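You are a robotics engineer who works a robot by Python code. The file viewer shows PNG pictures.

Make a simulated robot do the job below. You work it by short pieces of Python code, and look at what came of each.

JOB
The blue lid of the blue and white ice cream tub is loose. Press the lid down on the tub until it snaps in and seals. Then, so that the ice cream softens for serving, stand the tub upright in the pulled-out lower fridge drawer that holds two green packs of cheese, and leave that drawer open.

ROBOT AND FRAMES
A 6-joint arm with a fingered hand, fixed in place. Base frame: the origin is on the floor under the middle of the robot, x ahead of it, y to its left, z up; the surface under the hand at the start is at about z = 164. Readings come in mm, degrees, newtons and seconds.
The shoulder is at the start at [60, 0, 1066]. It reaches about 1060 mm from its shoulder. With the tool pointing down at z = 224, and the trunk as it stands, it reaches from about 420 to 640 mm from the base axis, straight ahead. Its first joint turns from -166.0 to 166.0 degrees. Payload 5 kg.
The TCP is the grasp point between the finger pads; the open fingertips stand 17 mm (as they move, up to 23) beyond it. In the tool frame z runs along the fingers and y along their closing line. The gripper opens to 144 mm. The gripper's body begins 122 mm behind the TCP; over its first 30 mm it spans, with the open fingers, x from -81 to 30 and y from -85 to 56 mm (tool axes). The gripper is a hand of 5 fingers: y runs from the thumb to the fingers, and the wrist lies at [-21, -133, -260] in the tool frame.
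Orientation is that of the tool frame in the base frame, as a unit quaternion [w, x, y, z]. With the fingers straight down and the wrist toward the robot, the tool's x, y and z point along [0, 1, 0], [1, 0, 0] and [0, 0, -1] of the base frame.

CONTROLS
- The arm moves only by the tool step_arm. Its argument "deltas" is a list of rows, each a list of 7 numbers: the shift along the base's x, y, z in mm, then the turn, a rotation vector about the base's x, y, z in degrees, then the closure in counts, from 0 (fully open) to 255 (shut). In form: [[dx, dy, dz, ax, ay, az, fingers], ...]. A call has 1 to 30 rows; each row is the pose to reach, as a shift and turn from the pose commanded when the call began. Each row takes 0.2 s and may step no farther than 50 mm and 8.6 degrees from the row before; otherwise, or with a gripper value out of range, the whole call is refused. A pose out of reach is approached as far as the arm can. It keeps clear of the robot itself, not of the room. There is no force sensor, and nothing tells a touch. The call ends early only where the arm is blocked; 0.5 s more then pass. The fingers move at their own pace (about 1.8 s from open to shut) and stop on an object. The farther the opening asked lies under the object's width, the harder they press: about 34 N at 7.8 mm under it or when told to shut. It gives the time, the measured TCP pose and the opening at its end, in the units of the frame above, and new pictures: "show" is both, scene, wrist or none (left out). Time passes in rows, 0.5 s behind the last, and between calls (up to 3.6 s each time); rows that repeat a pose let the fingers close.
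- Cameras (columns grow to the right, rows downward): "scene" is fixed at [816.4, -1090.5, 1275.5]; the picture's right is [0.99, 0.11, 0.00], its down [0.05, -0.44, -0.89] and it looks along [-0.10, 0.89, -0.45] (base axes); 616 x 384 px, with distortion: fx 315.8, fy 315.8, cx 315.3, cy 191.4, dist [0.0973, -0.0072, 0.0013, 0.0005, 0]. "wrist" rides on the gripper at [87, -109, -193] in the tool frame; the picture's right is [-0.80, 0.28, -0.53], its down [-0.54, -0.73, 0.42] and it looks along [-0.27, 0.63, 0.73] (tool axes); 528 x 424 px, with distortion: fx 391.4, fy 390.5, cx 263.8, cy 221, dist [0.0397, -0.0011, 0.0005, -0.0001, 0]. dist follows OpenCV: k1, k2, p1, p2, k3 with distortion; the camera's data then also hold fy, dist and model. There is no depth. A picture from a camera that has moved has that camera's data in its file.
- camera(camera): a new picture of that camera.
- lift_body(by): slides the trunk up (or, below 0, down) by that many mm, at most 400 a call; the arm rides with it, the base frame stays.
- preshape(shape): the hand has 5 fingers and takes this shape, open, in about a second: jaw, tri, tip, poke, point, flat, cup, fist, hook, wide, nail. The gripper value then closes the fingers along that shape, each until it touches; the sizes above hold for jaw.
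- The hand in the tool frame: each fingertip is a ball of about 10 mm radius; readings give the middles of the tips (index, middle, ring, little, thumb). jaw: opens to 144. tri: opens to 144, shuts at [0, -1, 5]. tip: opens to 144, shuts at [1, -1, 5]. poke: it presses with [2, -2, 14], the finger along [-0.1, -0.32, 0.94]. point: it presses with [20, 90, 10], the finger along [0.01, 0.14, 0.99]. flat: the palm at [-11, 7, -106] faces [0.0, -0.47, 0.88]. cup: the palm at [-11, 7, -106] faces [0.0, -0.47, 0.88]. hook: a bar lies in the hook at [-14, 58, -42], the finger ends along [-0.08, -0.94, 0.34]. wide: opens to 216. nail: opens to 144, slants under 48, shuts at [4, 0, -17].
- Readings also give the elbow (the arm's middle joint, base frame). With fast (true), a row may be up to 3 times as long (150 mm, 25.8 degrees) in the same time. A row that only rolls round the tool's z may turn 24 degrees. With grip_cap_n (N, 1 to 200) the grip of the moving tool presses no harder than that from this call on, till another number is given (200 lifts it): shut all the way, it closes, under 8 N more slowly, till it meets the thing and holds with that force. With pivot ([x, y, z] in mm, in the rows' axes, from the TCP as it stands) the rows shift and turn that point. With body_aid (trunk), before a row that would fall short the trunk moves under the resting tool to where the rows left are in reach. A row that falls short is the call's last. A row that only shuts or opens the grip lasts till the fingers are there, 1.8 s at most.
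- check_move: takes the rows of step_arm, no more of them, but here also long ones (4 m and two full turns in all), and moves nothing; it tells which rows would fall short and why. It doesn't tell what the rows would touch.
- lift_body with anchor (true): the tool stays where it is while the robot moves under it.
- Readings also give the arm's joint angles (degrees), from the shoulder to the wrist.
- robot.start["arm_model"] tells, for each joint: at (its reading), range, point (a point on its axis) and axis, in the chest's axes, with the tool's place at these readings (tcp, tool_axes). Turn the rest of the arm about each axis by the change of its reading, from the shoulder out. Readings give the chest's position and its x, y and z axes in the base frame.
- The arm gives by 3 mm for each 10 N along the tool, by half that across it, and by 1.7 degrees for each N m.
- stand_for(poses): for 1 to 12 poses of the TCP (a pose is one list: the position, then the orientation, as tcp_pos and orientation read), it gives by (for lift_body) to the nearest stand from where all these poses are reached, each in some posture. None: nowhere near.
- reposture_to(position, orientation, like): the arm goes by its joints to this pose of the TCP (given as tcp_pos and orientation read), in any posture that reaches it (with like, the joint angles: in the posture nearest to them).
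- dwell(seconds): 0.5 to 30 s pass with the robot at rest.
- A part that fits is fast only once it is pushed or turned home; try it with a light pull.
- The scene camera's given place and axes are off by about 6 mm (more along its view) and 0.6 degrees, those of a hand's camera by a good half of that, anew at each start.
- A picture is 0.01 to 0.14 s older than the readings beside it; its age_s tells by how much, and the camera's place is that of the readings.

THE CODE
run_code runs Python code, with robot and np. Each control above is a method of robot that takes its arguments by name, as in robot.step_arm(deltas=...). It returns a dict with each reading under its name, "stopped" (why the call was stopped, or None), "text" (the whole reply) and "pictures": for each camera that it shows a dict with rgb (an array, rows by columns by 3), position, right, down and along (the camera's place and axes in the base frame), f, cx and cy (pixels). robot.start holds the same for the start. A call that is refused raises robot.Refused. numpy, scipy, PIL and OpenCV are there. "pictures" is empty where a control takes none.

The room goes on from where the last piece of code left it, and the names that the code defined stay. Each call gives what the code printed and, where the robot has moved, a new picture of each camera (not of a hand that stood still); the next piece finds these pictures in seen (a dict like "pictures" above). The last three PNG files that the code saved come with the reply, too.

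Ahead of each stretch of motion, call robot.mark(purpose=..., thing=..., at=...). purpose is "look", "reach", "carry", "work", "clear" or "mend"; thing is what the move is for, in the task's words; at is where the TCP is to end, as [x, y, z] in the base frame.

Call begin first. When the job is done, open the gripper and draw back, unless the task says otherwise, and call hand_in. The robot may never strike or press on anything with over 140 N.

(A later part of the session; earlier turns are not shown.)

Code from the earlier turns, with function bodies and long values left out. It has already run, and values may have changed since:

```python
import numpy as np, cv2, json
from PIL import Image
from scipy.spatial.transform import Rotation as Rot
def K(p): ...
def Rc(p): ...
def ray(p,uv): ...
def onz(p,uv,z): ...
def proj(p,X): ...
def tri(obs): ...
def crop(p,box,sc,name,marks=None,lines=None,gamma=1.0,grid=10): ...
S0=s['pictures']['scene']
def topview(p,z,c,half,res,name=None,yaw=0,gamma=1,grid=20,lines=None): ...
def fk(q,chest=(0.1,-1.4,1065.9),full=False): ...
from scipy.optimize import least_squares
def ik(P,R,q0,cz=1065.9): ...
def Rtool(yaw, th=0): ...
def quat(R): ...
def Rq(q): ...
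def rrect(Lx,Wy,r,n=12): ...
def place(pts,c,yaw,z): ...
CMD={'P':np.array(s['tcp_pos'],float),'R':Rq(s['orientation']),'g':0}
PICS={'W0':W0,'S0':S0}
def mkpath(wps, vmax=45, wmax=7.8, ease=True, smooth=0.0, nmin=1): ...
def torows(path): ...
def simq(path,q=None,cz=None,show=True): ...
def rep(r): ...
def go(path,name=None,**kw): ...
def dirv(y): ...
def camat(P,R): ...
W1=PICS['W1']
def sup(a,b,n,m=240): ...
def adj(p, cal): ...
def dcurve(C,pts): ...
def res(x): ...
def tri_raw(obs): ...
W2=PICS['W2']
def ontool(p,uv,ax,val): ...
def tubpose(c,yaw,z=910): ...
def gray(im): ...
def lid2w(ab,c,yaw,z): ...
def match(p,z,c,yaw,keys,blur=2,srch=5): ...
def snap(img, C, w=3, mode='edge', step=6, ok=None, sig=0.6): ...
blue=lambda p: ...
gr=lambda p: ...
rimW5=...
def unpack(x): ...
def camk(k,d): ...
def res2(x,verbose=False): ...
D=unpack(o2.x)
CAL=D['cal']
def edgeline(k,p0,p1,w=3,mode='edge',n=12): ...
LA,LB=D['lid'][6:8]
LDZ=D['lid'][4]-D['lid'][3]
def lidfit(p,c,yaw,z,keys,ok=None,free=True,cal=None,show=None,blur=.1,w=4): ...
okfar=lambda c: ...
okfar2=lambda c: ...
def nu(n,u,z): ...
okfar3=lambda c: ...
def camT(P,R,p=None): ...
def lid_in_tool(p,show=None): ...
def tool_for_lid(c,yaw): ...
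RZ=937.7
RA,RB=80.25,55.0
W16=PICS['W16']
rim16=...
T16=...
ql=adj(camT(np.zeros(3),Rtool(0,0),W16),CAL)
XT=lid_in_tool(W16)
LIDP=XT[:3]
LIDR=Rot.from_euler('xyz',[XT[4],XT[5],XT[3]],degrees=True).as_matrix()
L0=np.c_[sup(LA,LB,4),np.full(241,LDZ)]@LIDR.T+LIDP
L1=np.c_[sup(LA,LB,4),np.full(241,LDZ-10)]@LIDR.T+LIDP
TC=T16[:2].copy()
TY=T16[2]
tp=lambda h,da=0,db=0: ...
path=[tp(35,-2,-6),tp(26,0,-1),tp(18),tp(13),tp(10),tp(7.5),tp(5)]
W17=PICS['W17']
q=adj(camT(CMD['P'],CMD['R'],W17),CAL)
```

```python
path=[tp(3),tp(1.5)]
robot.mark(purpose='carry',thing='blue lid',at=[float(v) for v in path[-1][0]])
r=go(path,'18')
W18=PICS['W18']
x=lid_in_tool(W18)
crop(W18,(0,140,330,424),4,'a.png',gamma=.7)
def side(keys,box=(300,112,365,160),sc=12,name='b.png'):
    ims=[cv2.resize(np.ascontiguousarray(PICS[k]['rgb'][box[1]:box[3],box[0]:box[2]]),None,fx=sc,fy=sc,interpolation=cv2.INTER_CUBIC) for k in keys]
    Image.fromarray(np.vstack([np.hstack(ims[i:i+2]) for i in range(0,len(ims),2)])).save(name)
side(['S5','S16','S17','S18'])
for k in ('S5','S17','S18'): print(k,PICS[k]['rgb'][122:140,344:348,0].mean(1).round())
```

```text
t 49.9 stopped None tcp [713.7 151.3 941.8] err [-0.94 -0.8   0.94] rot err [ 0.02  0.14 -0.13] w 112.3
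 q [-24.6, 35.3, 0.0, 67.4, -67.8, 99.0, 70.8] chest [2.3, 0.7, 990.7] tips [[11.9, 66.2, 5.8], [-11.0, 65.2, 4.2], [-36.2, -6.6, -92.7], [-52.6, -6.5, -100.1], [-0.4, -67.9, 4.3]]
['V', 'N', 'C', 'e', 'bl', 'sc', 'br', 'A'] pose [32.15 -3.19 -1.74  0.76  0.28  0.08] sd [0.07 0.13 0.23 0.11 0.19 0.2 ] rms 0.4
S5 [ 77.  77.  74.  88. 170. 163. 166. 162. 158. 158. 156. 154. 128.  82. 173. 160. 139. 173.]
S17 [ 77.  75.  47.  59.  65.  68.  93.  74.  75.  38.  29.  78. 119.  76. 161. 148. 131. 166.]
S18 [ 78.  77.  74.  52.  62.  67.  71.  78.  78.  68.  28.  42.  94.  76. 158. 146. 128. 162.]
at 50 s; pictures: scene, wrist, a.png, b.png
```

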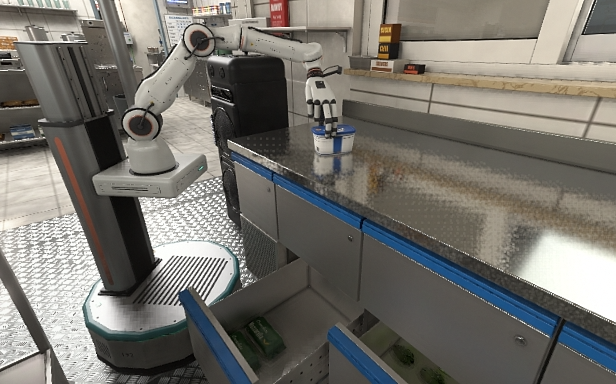

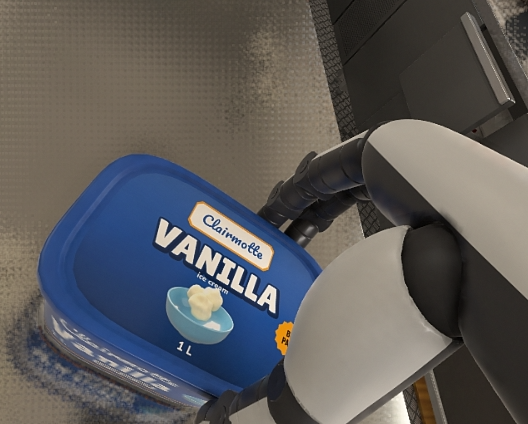

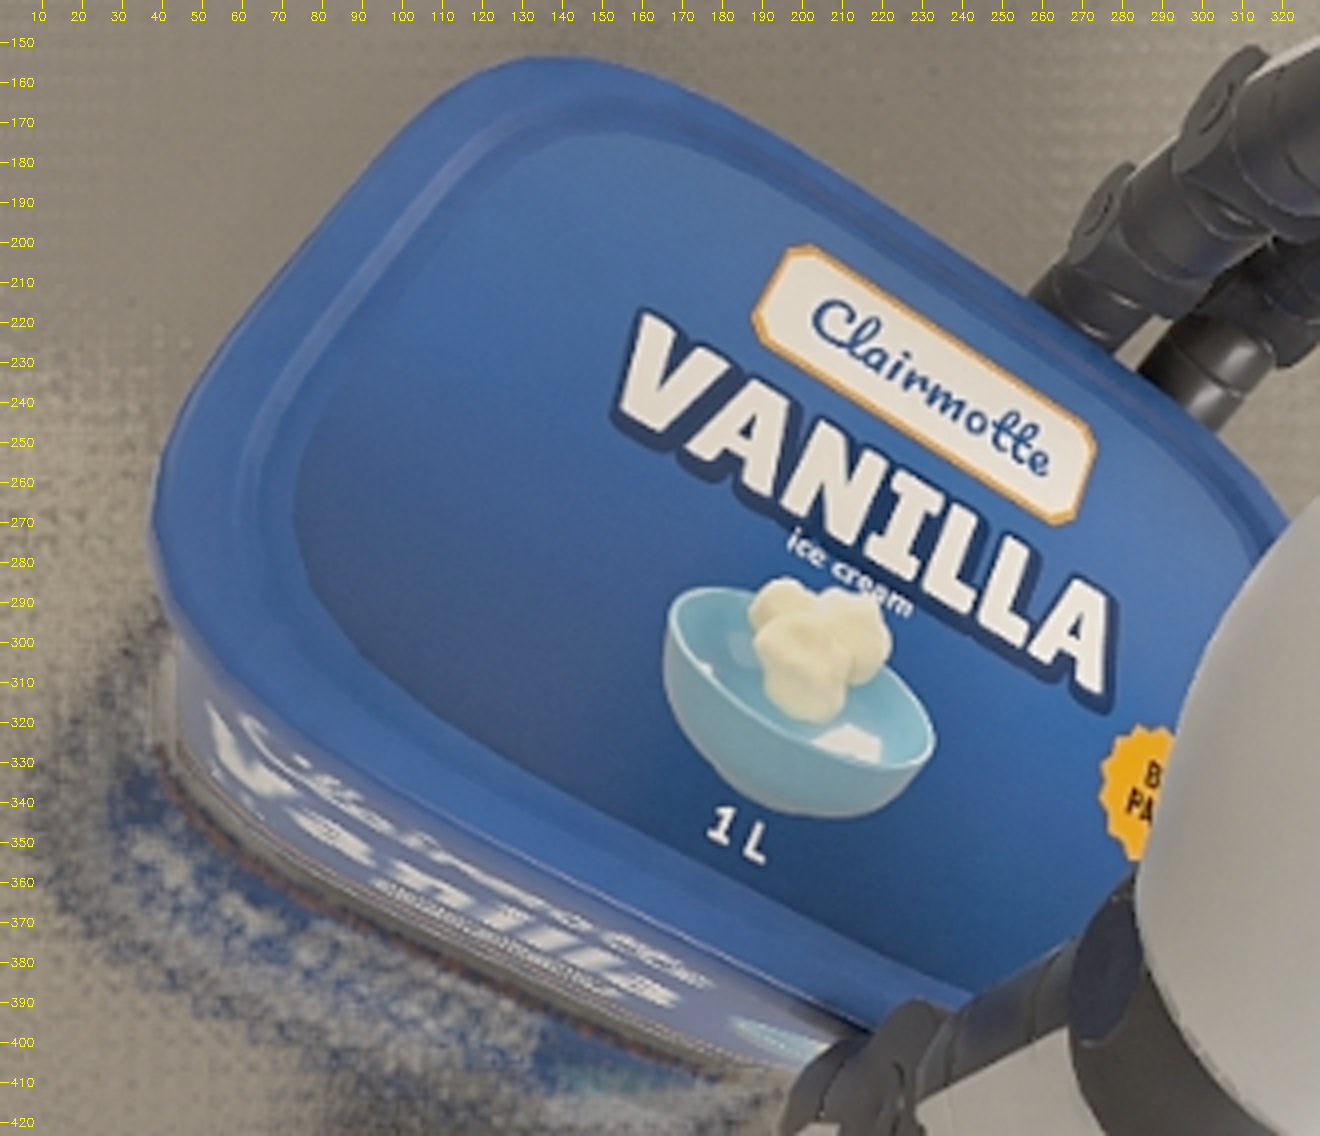

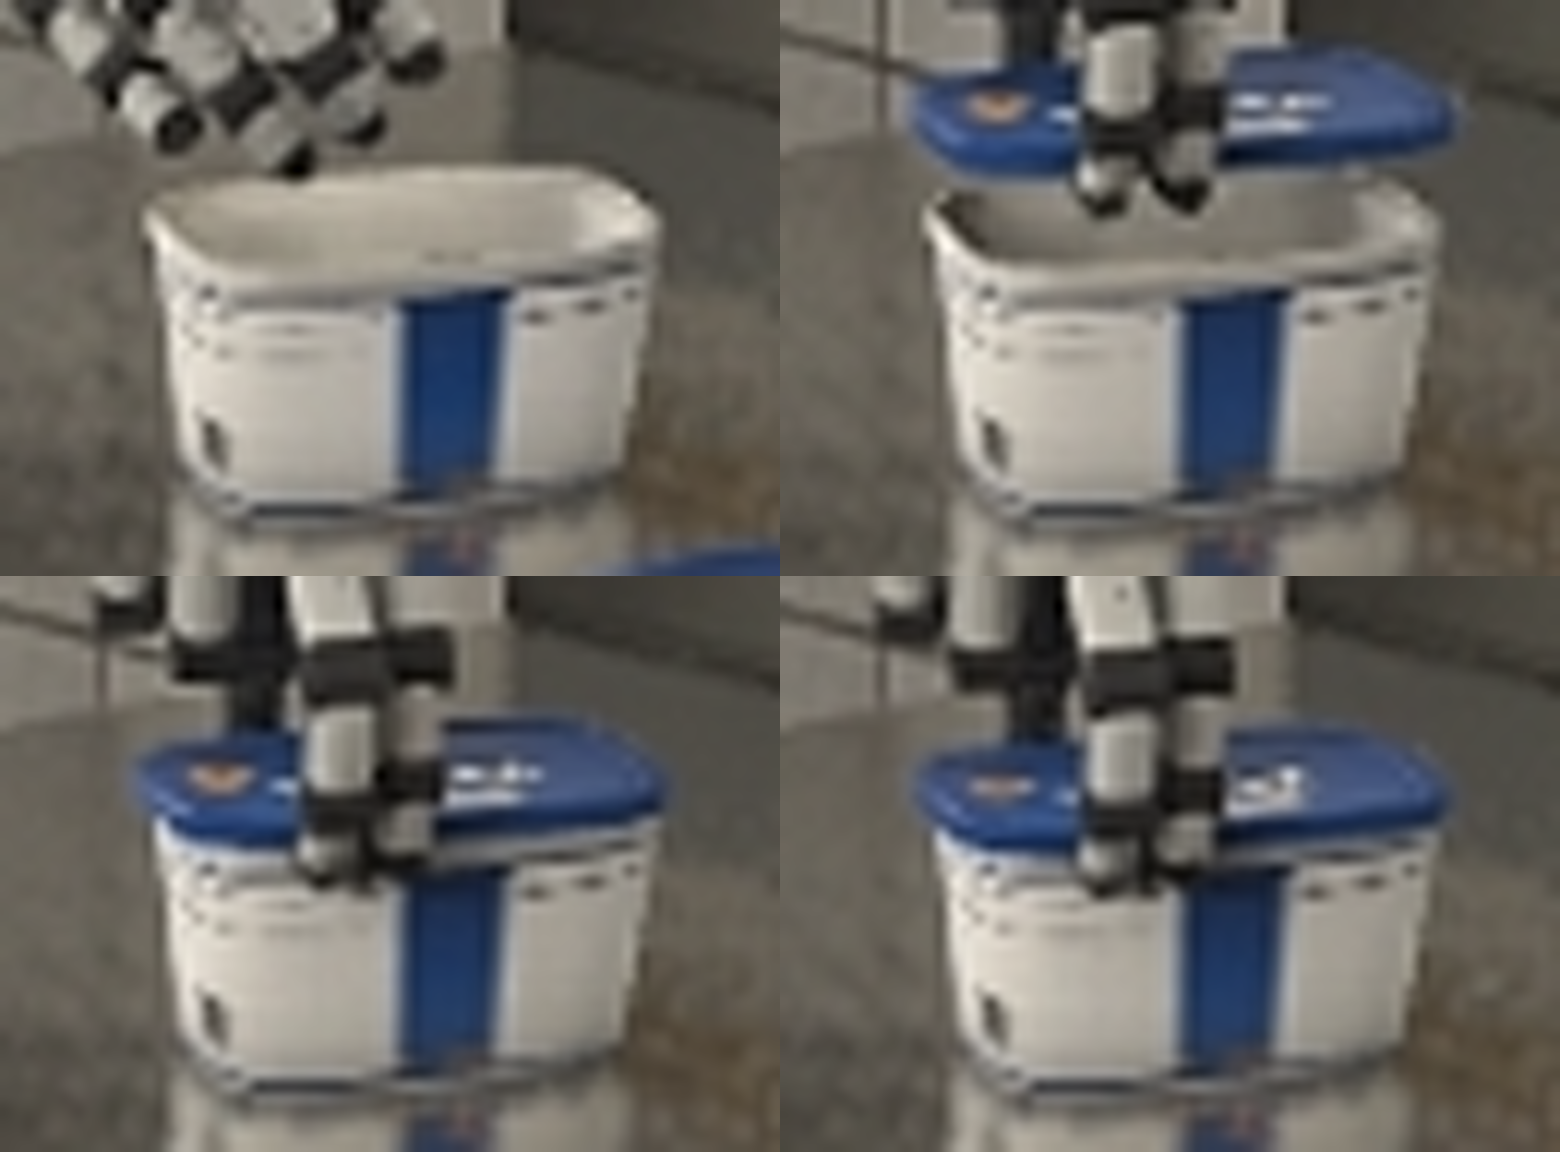

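```python
path=[tp(-0.5),tp(-2.2)]
robot.mark(purpose='carry',thing='blue lid',at=[float(v) for v in path[-1][0]])
r=go(path,'19')
W19=PICS['W19']
x=lid_in_tool(W19)
crop(W19,(0,140,330,424),4,'a.png',gamma=.7)
side(['S18','S19'])
for k in ('S17','S18','S19'): print(k,PICS[k]['rgb'][122:140,344:348,0].mean(1).round(),PICS[k]['rgb'][122:140,318:322,0].mean(1).round())
```

```text
t 50.6 stopped None tcp [714.7 151.7 939.8] err [ 0.06 -0.4   2.64] rot err [ 0.02  0.14 -0.13] w 112.3
 q [-24.7, 35.3, 0.0, 67.8, -67.6, 98.5, 71.3] chest [2.0, 0.7, 990.8] tips [[11.9, 66.2, 5.8], [-11.0, 65.2, 4.2], [-36.2, -6.6, -92.7], [-52.6, -6.5, -100.1], [-0.4, -67.9, 4.3]]
['V', 'N', 'C', 'e', 'bl', 'sc', 'br', 'A'] pose [32.03 -3.08 -1.19  0.8   0.33  0.01] sd [0.07 0.13 0.24 0.11 0.2  0.2 ] rms 0.41
S17 [ 77.  75.  47.  59.  65.  68.  93.  74.  75.  38.  29.  78. 119.  76. 161. 148. 131. 166.] [ 55.  50.  47.  52.  44.  54. 113. 104.  62.  59.  43.  32.  76. 177. 158. 142. 184. 206.]
S18 [ 78.  77.  74.  52.  62.  67.  71.  78.  78.  68.  28.  42.  94.  76. 158. 146. 128. 162.] [ 58.  56.  56.  46.  49.  44.  56. 115.  74.  60.  58.  40.  30. 128. 156. 141. 182. 204.]
S19 [ 80.  78.  78.  54.  60.  67.  69.  80.  74.  80.  37.  29.  77.  75. 158. 145. 127. 161.] [ 51.  53.  52.  49.  46.  42.  50. 103.  90.  59.  58.  49.  40.  39. 160. 146. 186. 202.]
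at 51 s; pictures: scene, wrist, a.png, b.png
```

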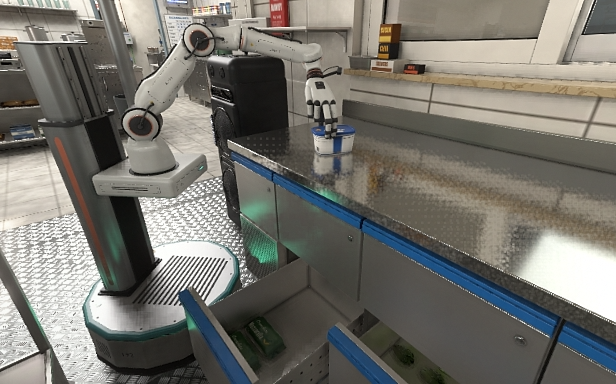

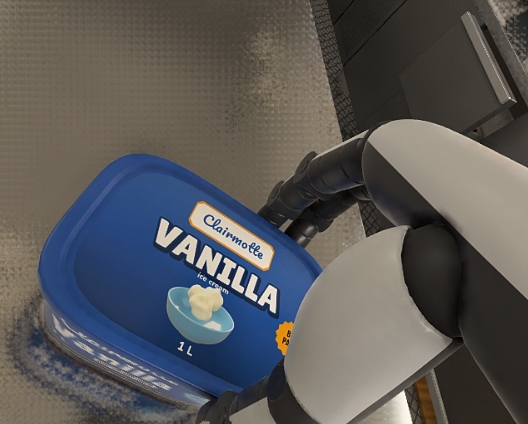

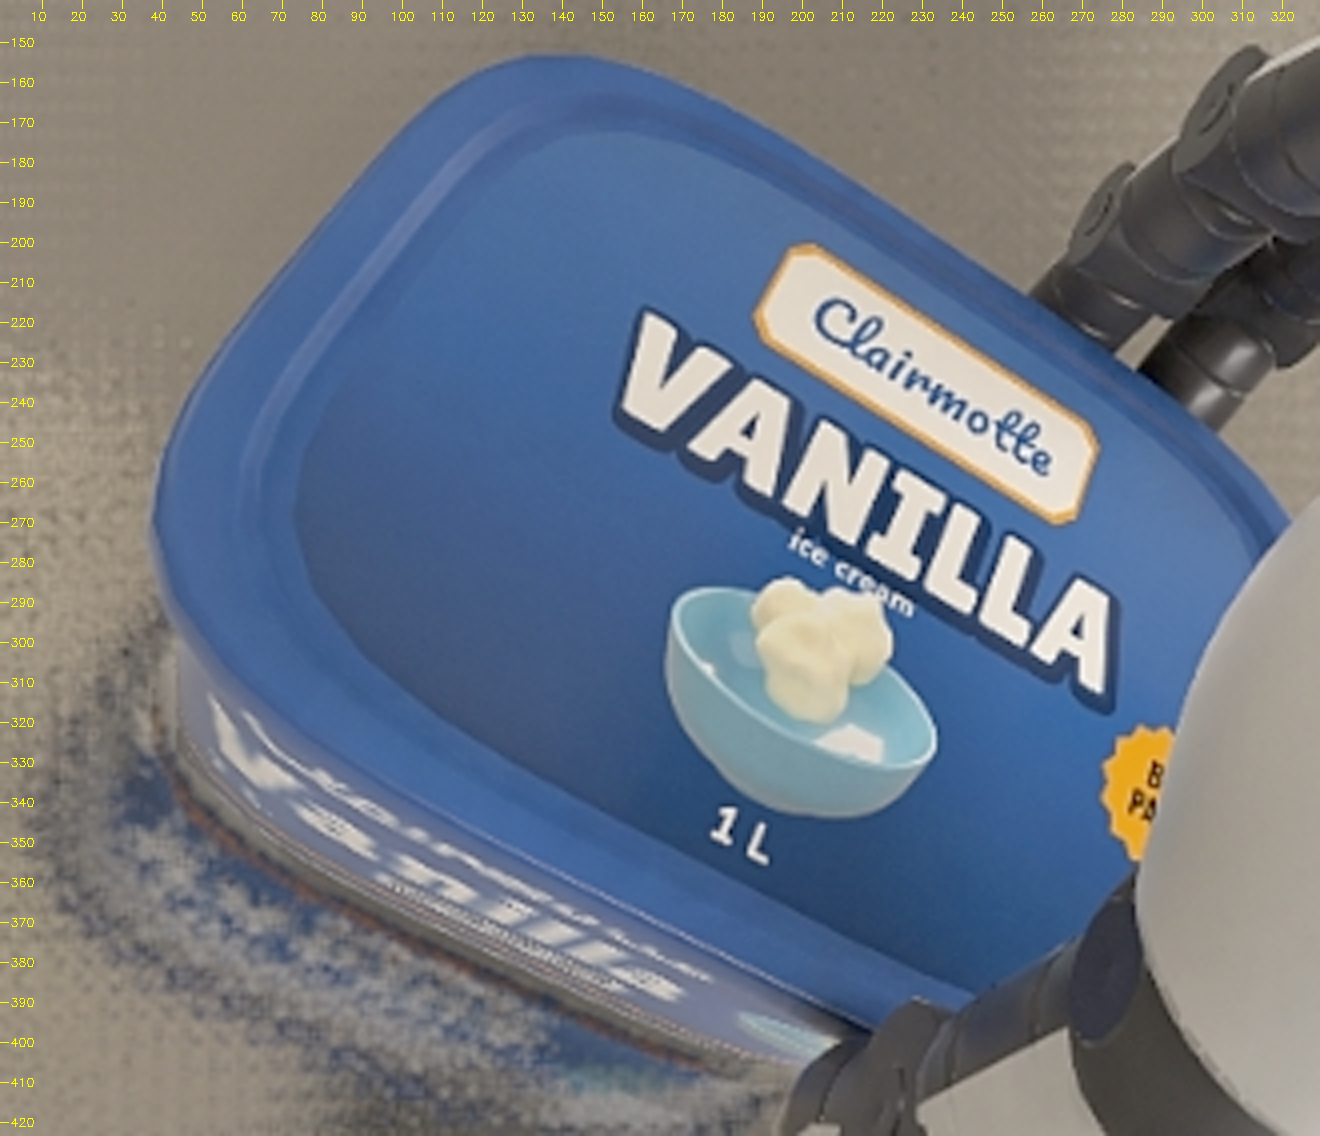

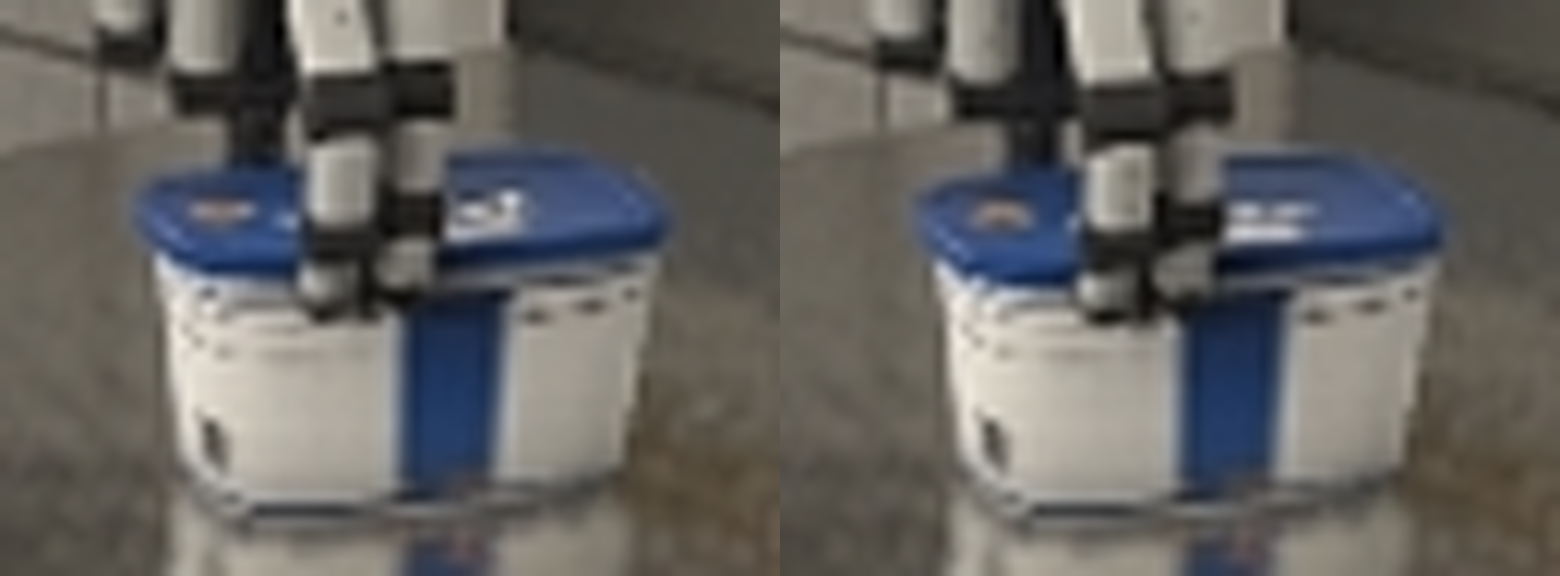

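```python
P0=CMD['P'].copy();R0_=CMD['R'].copy();RP=Rtool(TY,0)
PC=np.r_[TC,0]+RP@[0,-2.8,0]     # lid's middle for the hand (camera offset taken off)
z=lambda h:np.array([PC[0],PC[1],h])
path=[(P0+[0,0,1.5],R0_,72),(P0+[0,0,1.5],R0_,24),(P0+[0,0,12],R0_,24),(P0+[0,0,27],R0_,24),((P0+z(P0[2]))/2+[0,0,32],RP,50),(z(969),RP,90),(z(967),RP,125),(z(963),RP,150)]
robot.mark(purpose='reach',thing='blue lid',at=[float(v) for v in z(954)])
r=go(path,'20',grip_cap_n=200)
W20=PICS['W20']
side(['S19','S20'])
okfar4=lambda c:c[0]<225 and c[1]<290
x=lidfit(camT(CMD['P'],CMD['R'],W20),TC,TY,938.3,['V','C','bl','N'],okfar4,True,show='a.png')
for k in ('S19','S20'): print(k,PICS[k]['rgb'][122:140,344:348,0].mean(1).round(),PICS[k]['rgb'][122:140,318:322,0].mean(1).round())
```

```text
t 53.4 stopped None tcp [744.3 162.9 964.1] err [-0.55 -0.11  1.1 ] rot err [-0.23 -0.04  0.04] w 63.3
 q [-24.4, 41.3, 0.0, 54.8, -70.4, 105.2, 63.0] chest [2.4, 0.7, 990.7] tips [[12.0, 41.1, 6.2], [-13.2, 39.9, 5.4], [-35.0, -9.7, -78.4], [-50.9, -10.8, -87.5], [-0.3, -41.6, 3.8]]
['V', 'C', 'bl', 'N'] pose [745.61 161.45 938.89  20.92   0.55   0.19] sd [0.07 0.28 0.51 0.21 0.44 0.52] rms 0.38
S19 [ 80.  78.  78.  54.  60.  67.  69.  80.  74.  80.  37.  29.  77.  75. 158. 145. 127. 161.] [ 51.  53.  52.  49.  46.  42.  50. 103.  90.  59.  58.  49.  40.  39. 160. 146. 186. 202.]
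S20 [ 74.  76.  74.  56.  60.  66.  68.  79.  72.  77.  39.  33.  84.  83. 175. 160. 140. 175.] [121. 121. 120. 120.  82.  61.  75. 117. 104.  77.  75.  58.  43.  40. 161. 148. 186. 202.]
at 53 s; pictures: scene, wrist, b.png, a.png
```

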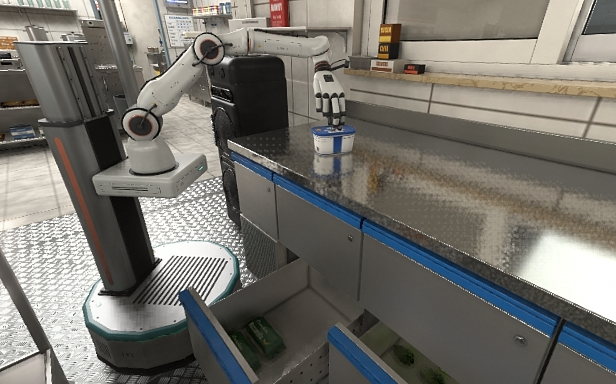

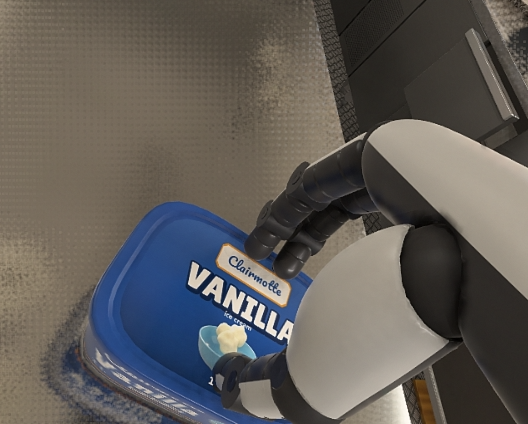

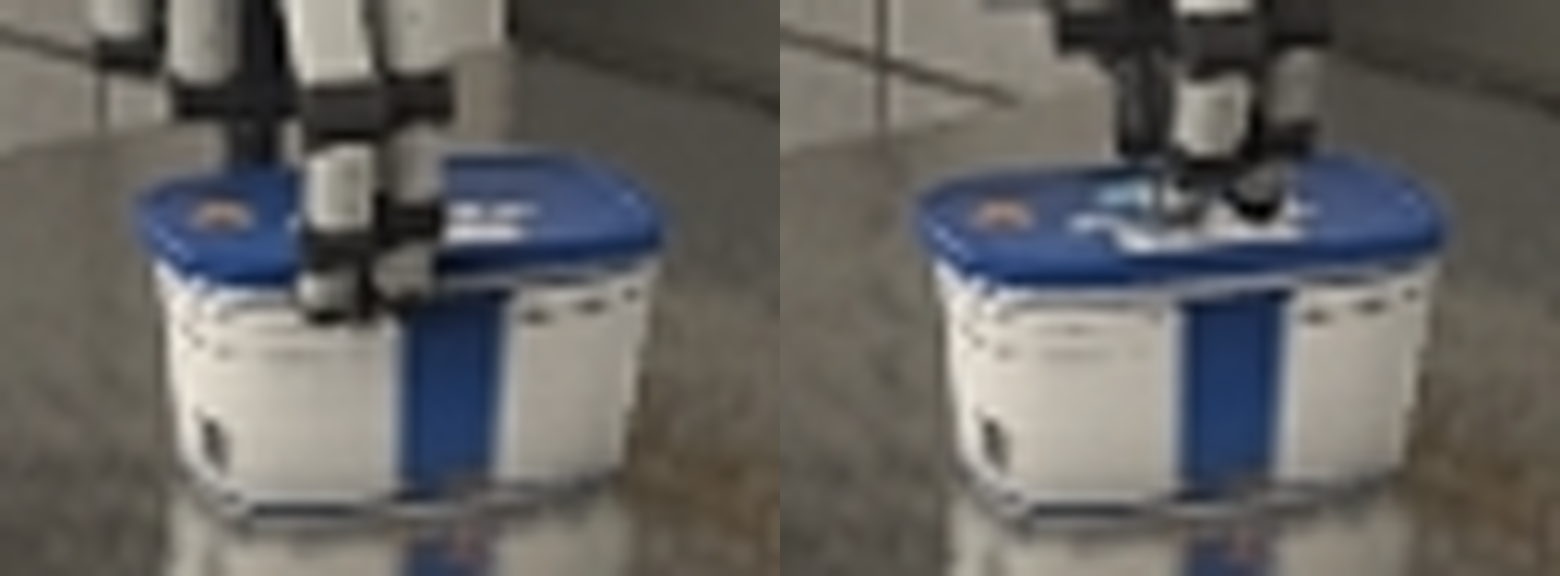

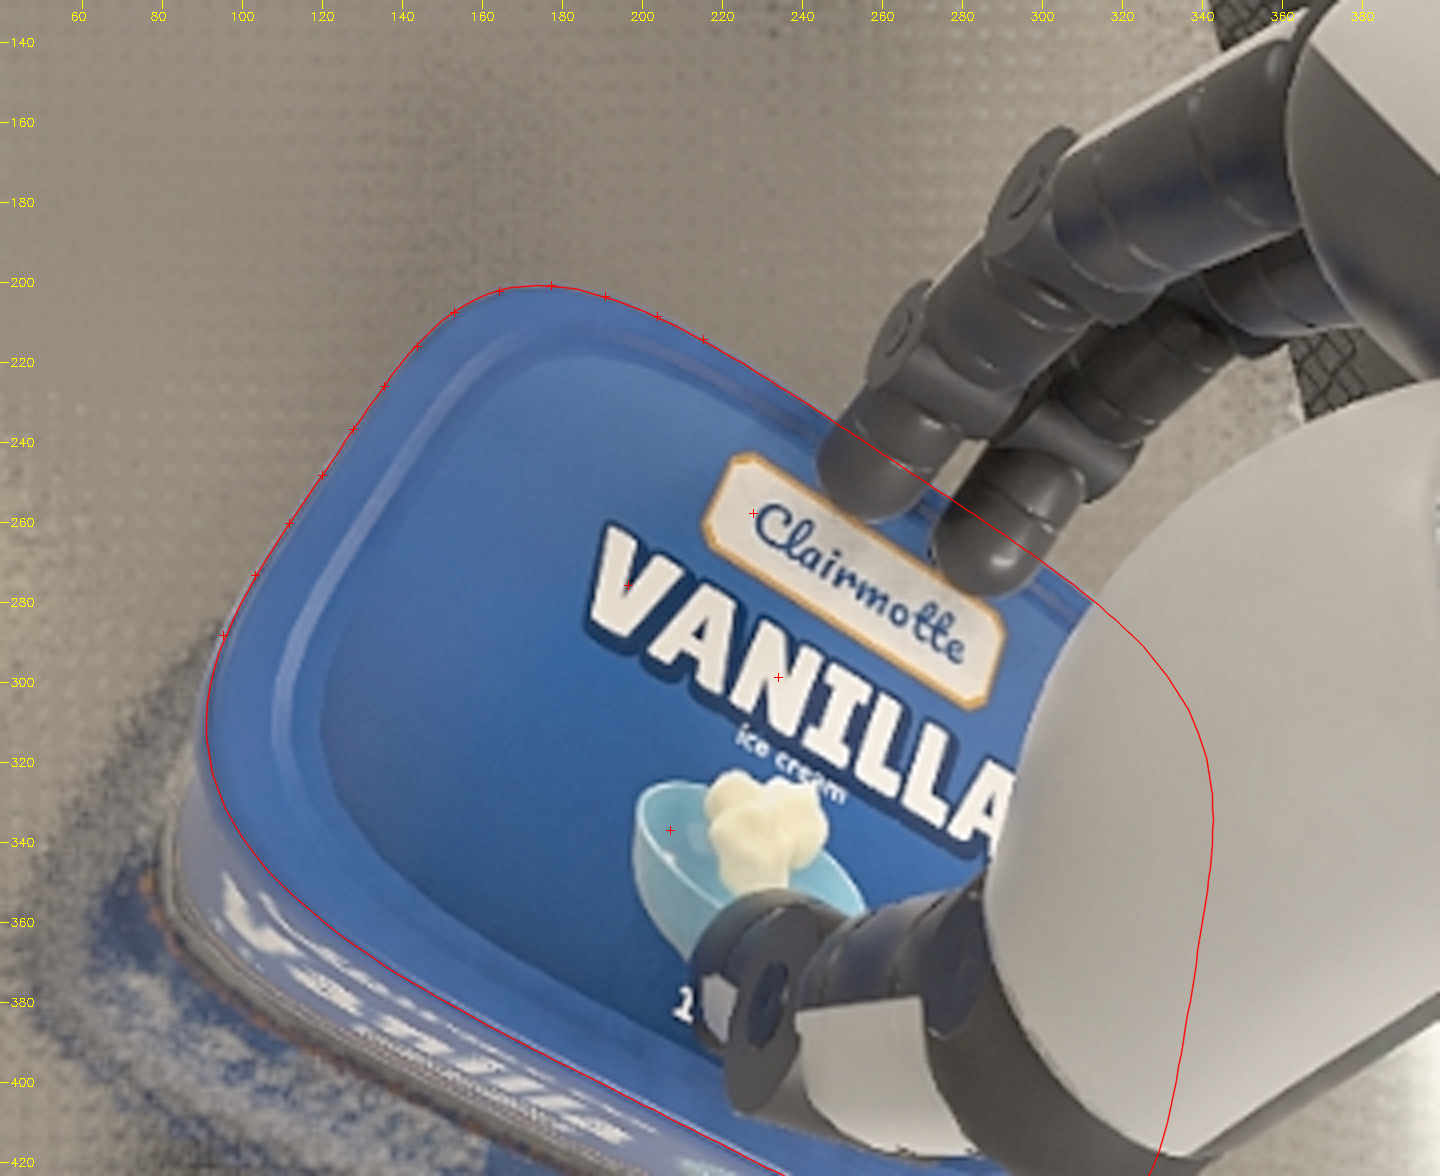

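```python
def sprof(k):
    im=PICS[k]['rgb'].astype(float)
    print(k,im[122:140,344:348,0].mean(1).round(),im[122:140,318:322,0].mean(1).round())
path=[(z(h),RP,150) for h in (957,953,949,945,941,941)]
robot.mark(purpose='work',thing='blue lid',at=[float(v) for v in z(951)])
r=go(path,'21')
W21=PICS['W21']
side(['S20','S21']);sprof('S20');sprof('S21')
x=lidfit(camT(W21['tcp'],W21['Rt'],W21),TC,TY,937.5,['V','C','bl','N'],okfar4,True,show='a.png')
```

```text
t 55.1 stopped None tcp [746.1 159.8 958.8] err [ 1.25 -3.21 17.8 ] rot err [ 0.42 -0.97  0.04] w 57.9
 q [-24.2, 40.8, 0.0, 56.4, -69.1, 102.6, 65.3] chest [-0.7, 0.6, 990.3] tips [[11.6, 39.1, 6.2], [-11.2, 38.8, 5.2], [-36.2, -10.3, -78.6], [-51.7, -11.1, -88.8], [-0.2, -39.1, 3.1]]
S20 [ 74.  76.  74.  56.  60.  66.  68.  79.  72.  77.  39.  33.  84.  83. 175. 160. 140. 175.] [121. 121. 120. 120.  82.  61.  75. 117. 104.  77.  75.  58.  43.  40. 161. 148. 186. 202.]
S21 [ 79.  74.  74.  55.  60.  66.  68.  79.  73.  78.  38.  32.  84.  79. 172. 159. 141. 173.] [122. 122. 120. 120.  82.  60.  74. 114. 104.  77.  76.  59.  42.  41. 162. 150. 187. 204.]
['V', 'C', 'bl', 'N'] pose [745.62 160.   938.24  21.01   0.33   0.13] sd [0.07 0.29 0.53 0.22 0.45 0.54] rms 0.38
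at 55 s; pictures: scene, wrist, b.png, a.png
```

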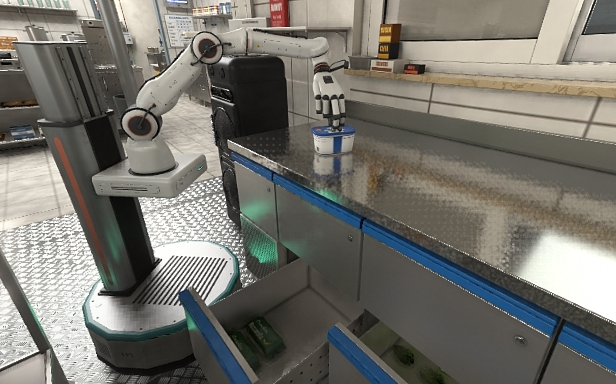

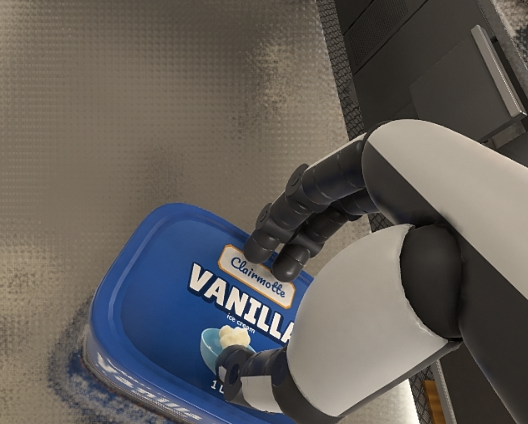

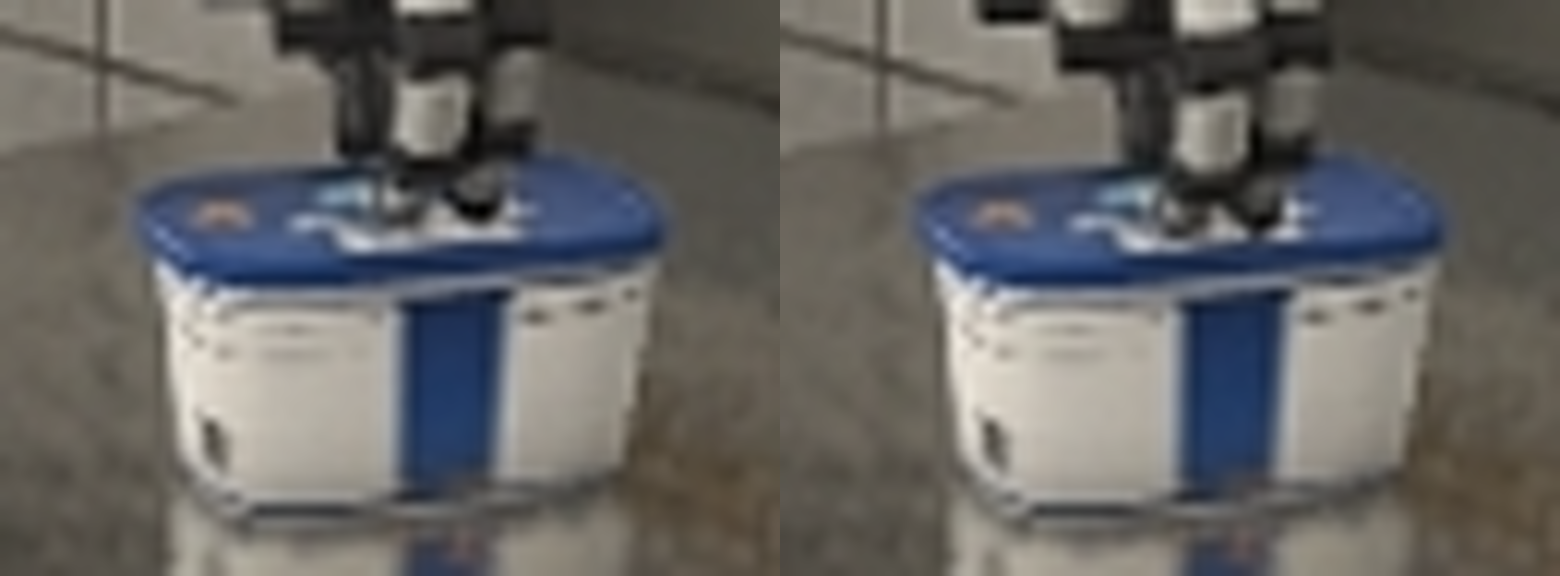

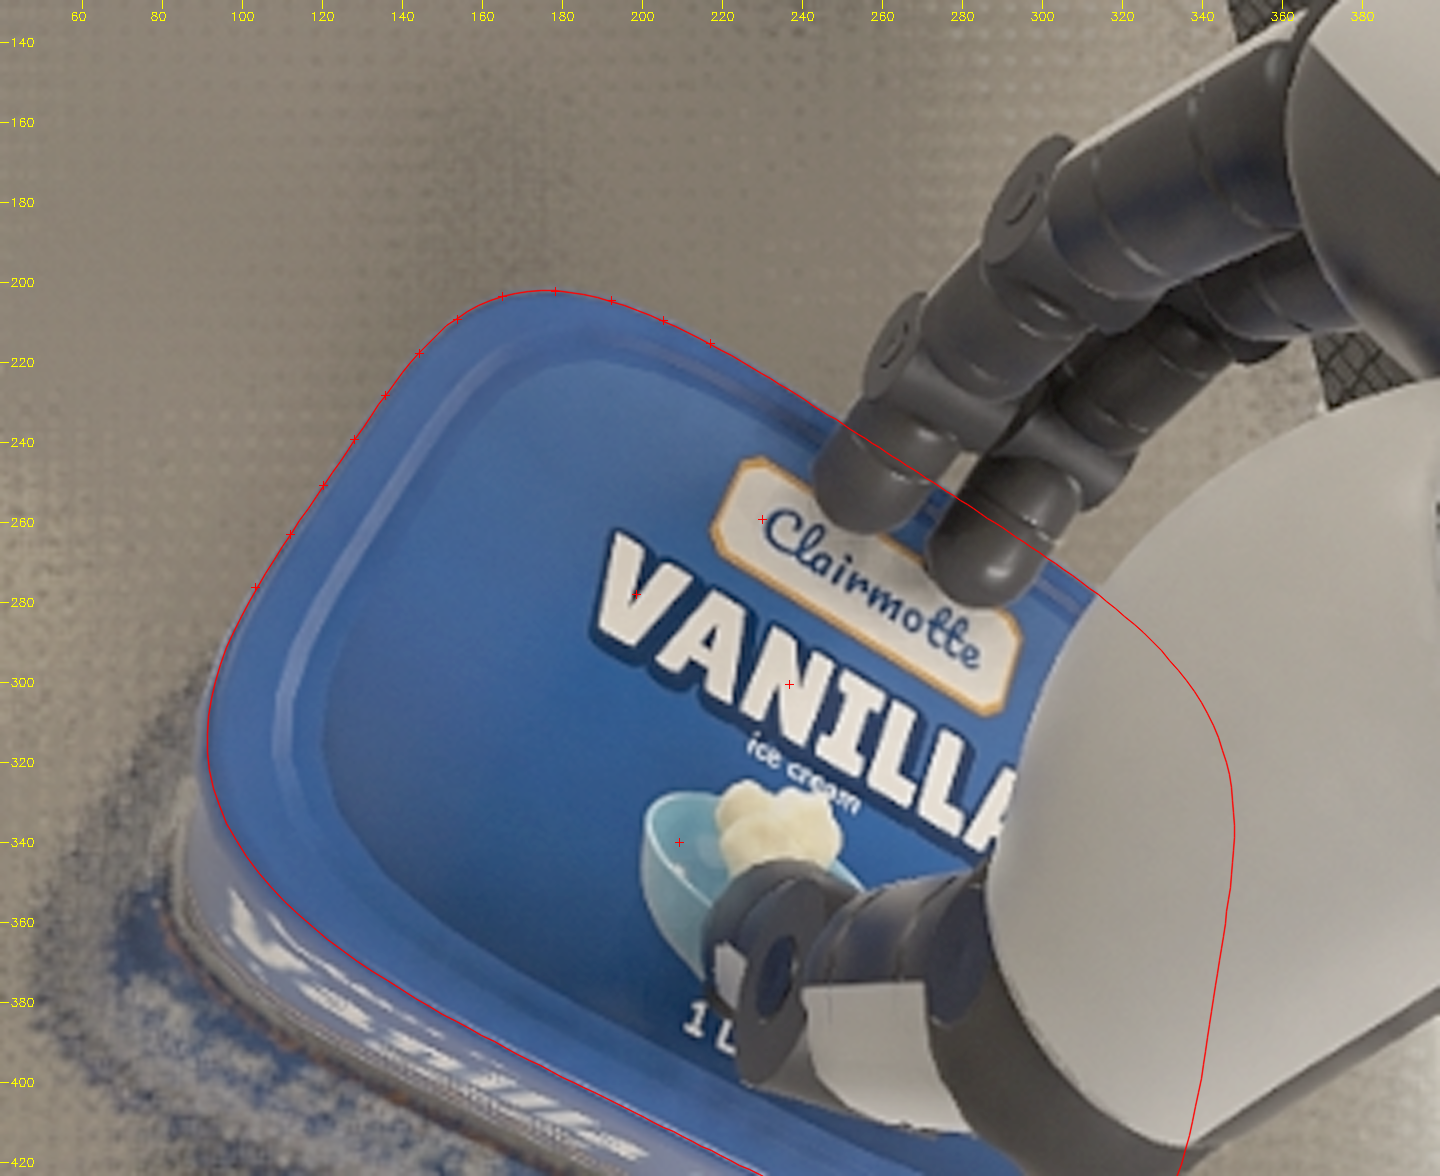

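```python
cs=adj(S0,CAL)
def vedge(k,u,v0,v1,ch):
    im=PICS[k]['rgb'].astype(float);pr=im[v0:v1+1,u]@np.array(ch)
    a=pr[:2].mean();b=pr[-2:].mean()
    return v1+.5-((pr-a)/(b-a)).sum()
def zfar(u,v,a,b,c,yaw):
    zs=np.arange(925,955,.5);out=[]
    for zz in zs:
        C=proj(cs,place(sup(a,b,4),c,yaw,zz))[:120]   # far half
        o=np.argsort(C[:,0]);out.append(np.interp(u,C[o,0],C[o,1]))
    return np.interp(-v,-np.array(out),zs)
for k,ch,a,b in (('S5',[.33,.33,.33],RA+.4,RB+.4),('S20',[-1,0,1],LA,LB),('S21',[-1,0,1],LA,LB),('S19',[-1,0,1],LA,LB),('S18',[-1,0,1],LA,LB),('S17',[-1,0,1],LA,LB)):
    us=[338,339,343,344,345,346,347]
    e=[vedge(k,u,121 if k!='S5' else 122,127 if k!='S5' else 128,ch) for u in us]
    print(k,np.round(e,2),np.round([zfar(u,v,a,b,(747,160.4),21.2) for u,v in zip(us,e)],1))
# band under the rim, in W1 and W2
c1=camk('W1',D);band=[(110,390.3),(135,395.6),(160,398.8),(180,397.6),(195,391.5),(207,381.5),(216,365),(222,349),(228,331)]
for dr in (0,.5,1):
    o=least_squares(lambda x:dcurve(proj(c1,place(sup(RA+dr,RB+dr,4),D['t1'][:2],D['t1'][2],x[0])),band),[930.]);print(dr,'band bottom',o.x,o.fun.round(1))
crop(W2,(70,200,260,420),6,'a.png',gamma=1.2)
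crop(W1,(130,280,260,424),9,'b.png',gamma=1.5)
```

```text
S5 [125.3  125.35 125.26 125.27 125.29 125.48 125.43] [937.8 937.4 937.5 937.6 937.8 937.5 938.4]
S20 [123.69 122.   124.31 124.28 124.3  124.38 124.55] [943.8 950.7 940.7 940.9 941.  941.  940.9]
S21 [124.33 123.5  124.56 124.5  124.43 124.37 124.47] [941.1 944.4 939.6 940.  940.5 941.1 941.2]
S19 [124.26 124.23 124.19 124.21 124.33 124.44 124.55] [941.4 941.4 941.2 941.2 940.9 940.8 940.9]
S18 [124.03 123.83 123.73 123.84 124.   124.15 124.28] [942.4 943.  943.1 942.7 942.3 942.  942. ]
S17 [123.66 123.36 122.97 123.21 123.36 123.46 123.58] [943.9 945.  946.3 945.4 945.  944.9 944.9]
0 band bottom [927.13] [ 0.1  0.2  0.1  0.3  0.1  0.6 -0.2 -0.5 -0.8]
0.5 band bottom [928.3] [-0.2 -0.1 -0.1  0.2  0.2  0.7 -0.  -0.4 -0.7]
1 band bottom [929.46] [-0.5 -0.4 -0.3  0.2  0.3  0.9  0.1 -0.3 -0.6]
at 55 s; pictures: a.png, b.png
```

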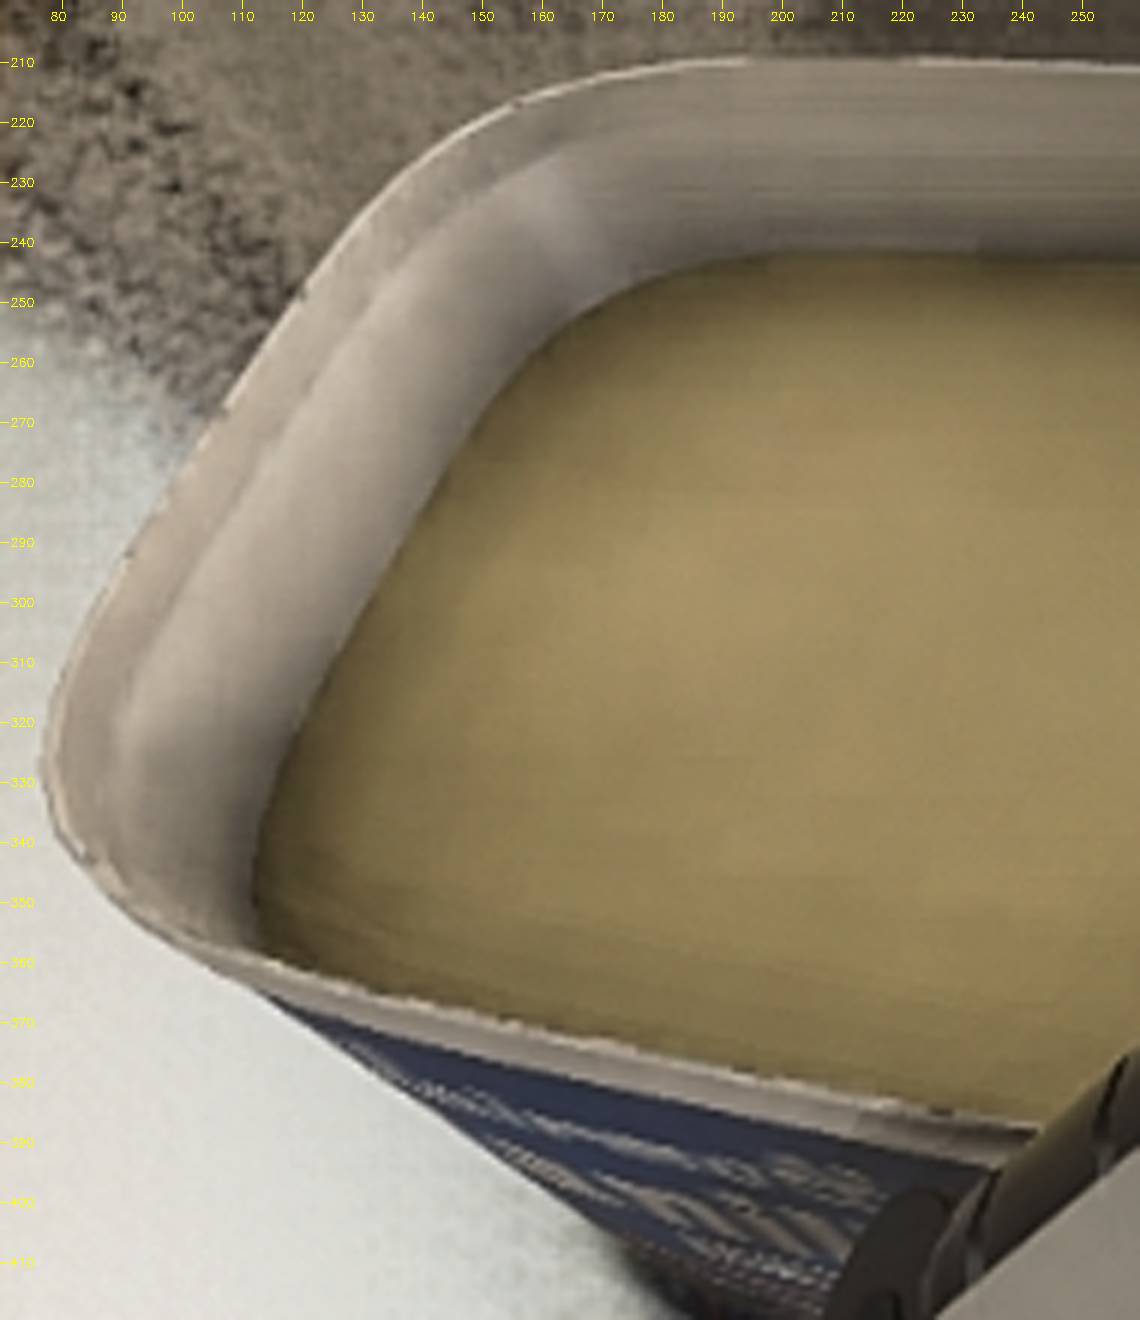

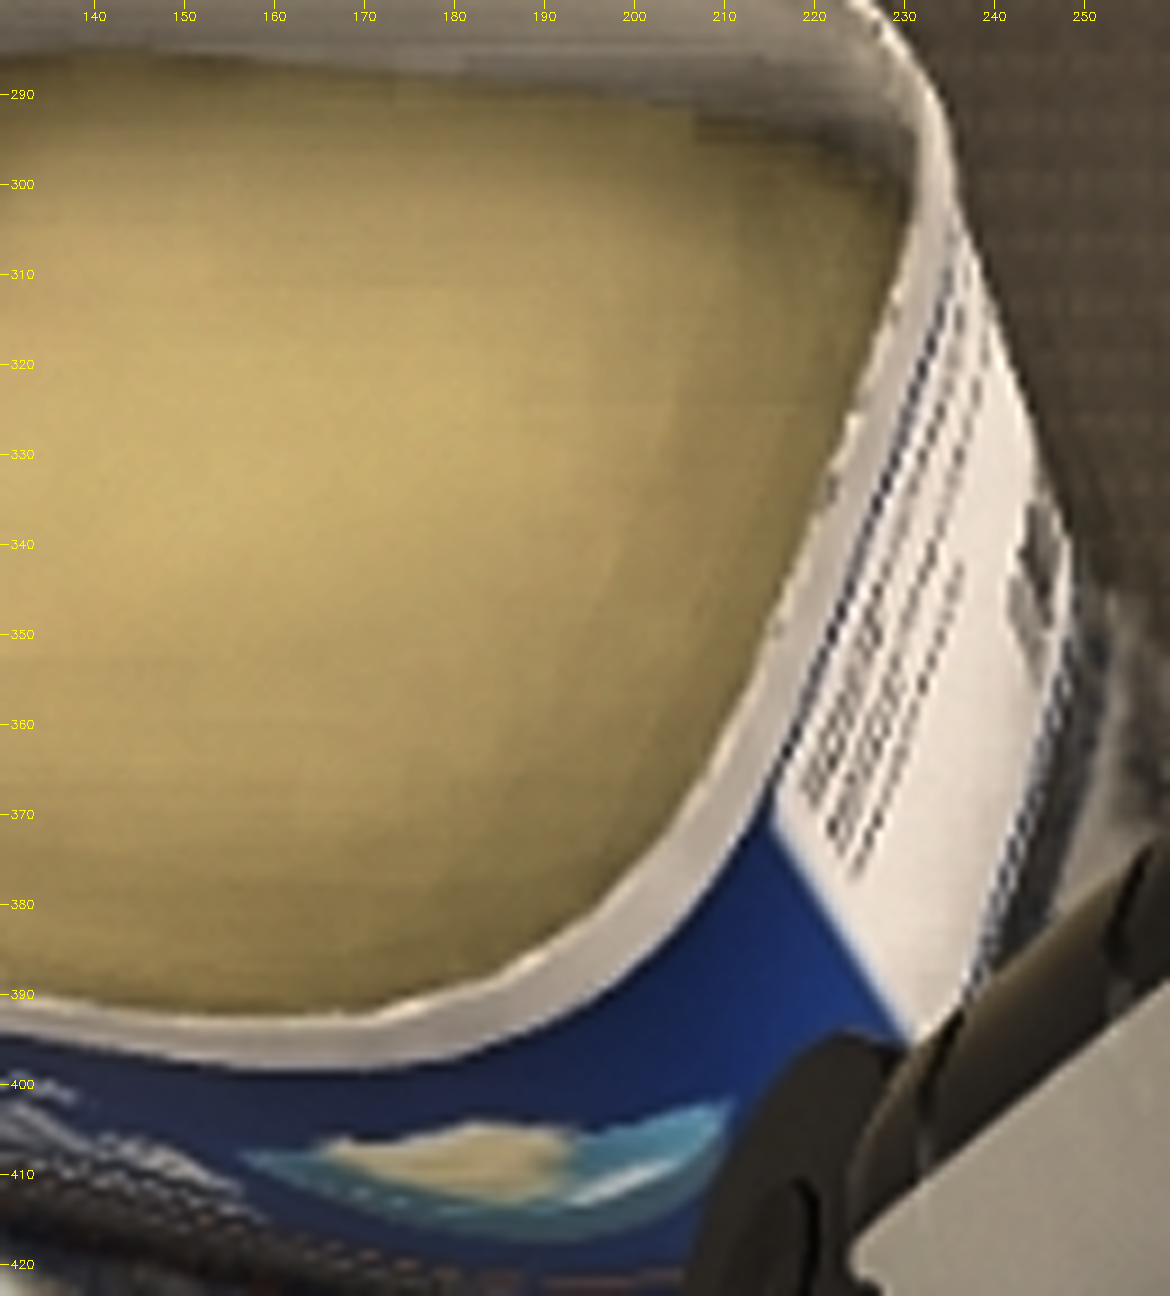

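```python
path=[(z(h),RP,150) for h in (938,935,932.5)]
robot.mark(purpose='work',thing='blue lid',at=[float(v) for v in z(956)])
r=go(path,'22')
W22=PICS['W22']
side(['S21','S22']);sprof('S21');sprof('S22')
x=lidfit(camT(W22['tcp'],W22['Rt'],W22),TC,TY,937.5,['V','C','bl','N'],okfar4,True,show='a.png')
```

```text
t 56.2 stopped None tcp [746.  161.6 959.1] err [ 1.15 -1.41 26.6 ] rot err [ 0.41 -1.56  0.29] w 60.9
 q [-24.2, 40.7, 0.0, 56.9, -68.9, 101.8, 66.0] chest [-1.2, -0.5, 989.7] tips [[12.1, 42.8, 5.3], [-13.7, 34.7, 4.8], [-35.8, -10.5, -82.0], [-51.3, -10.5, -90.7], [-0.1, -39.9, 2.7]]
S21 [ 79.  74.  74.  55.  60.  66.  68.  79.  73.  78.  38.  32.  84.  79. 172. 159. 141. 173.] [122. 122. 120. 120.  82.  60.  74. 114. 104.  77.  76.  59.  42.  41. 162. 150. 187. 204.]
S22 [ 80.  68.  63.  52.  58.  64.  66.  77.  70.  74.  38.  32.  83.  82. 174. 160. 139. 174.] [121. 122. 120. 120.  82.  60.  74. 115. 104.  78.  75.  59.  42.  40. 162. 150. 189. 204.]
['V', 'C', 'bl', 'N'] pose [745.24 160.52 939.05  21.13   0.16  -0.08] sd [0.06 0.29 0.52 0.21 0.44 0.52] rms 0.33
at 56 s; pictures: scene, wrist, b.png, a.png
```

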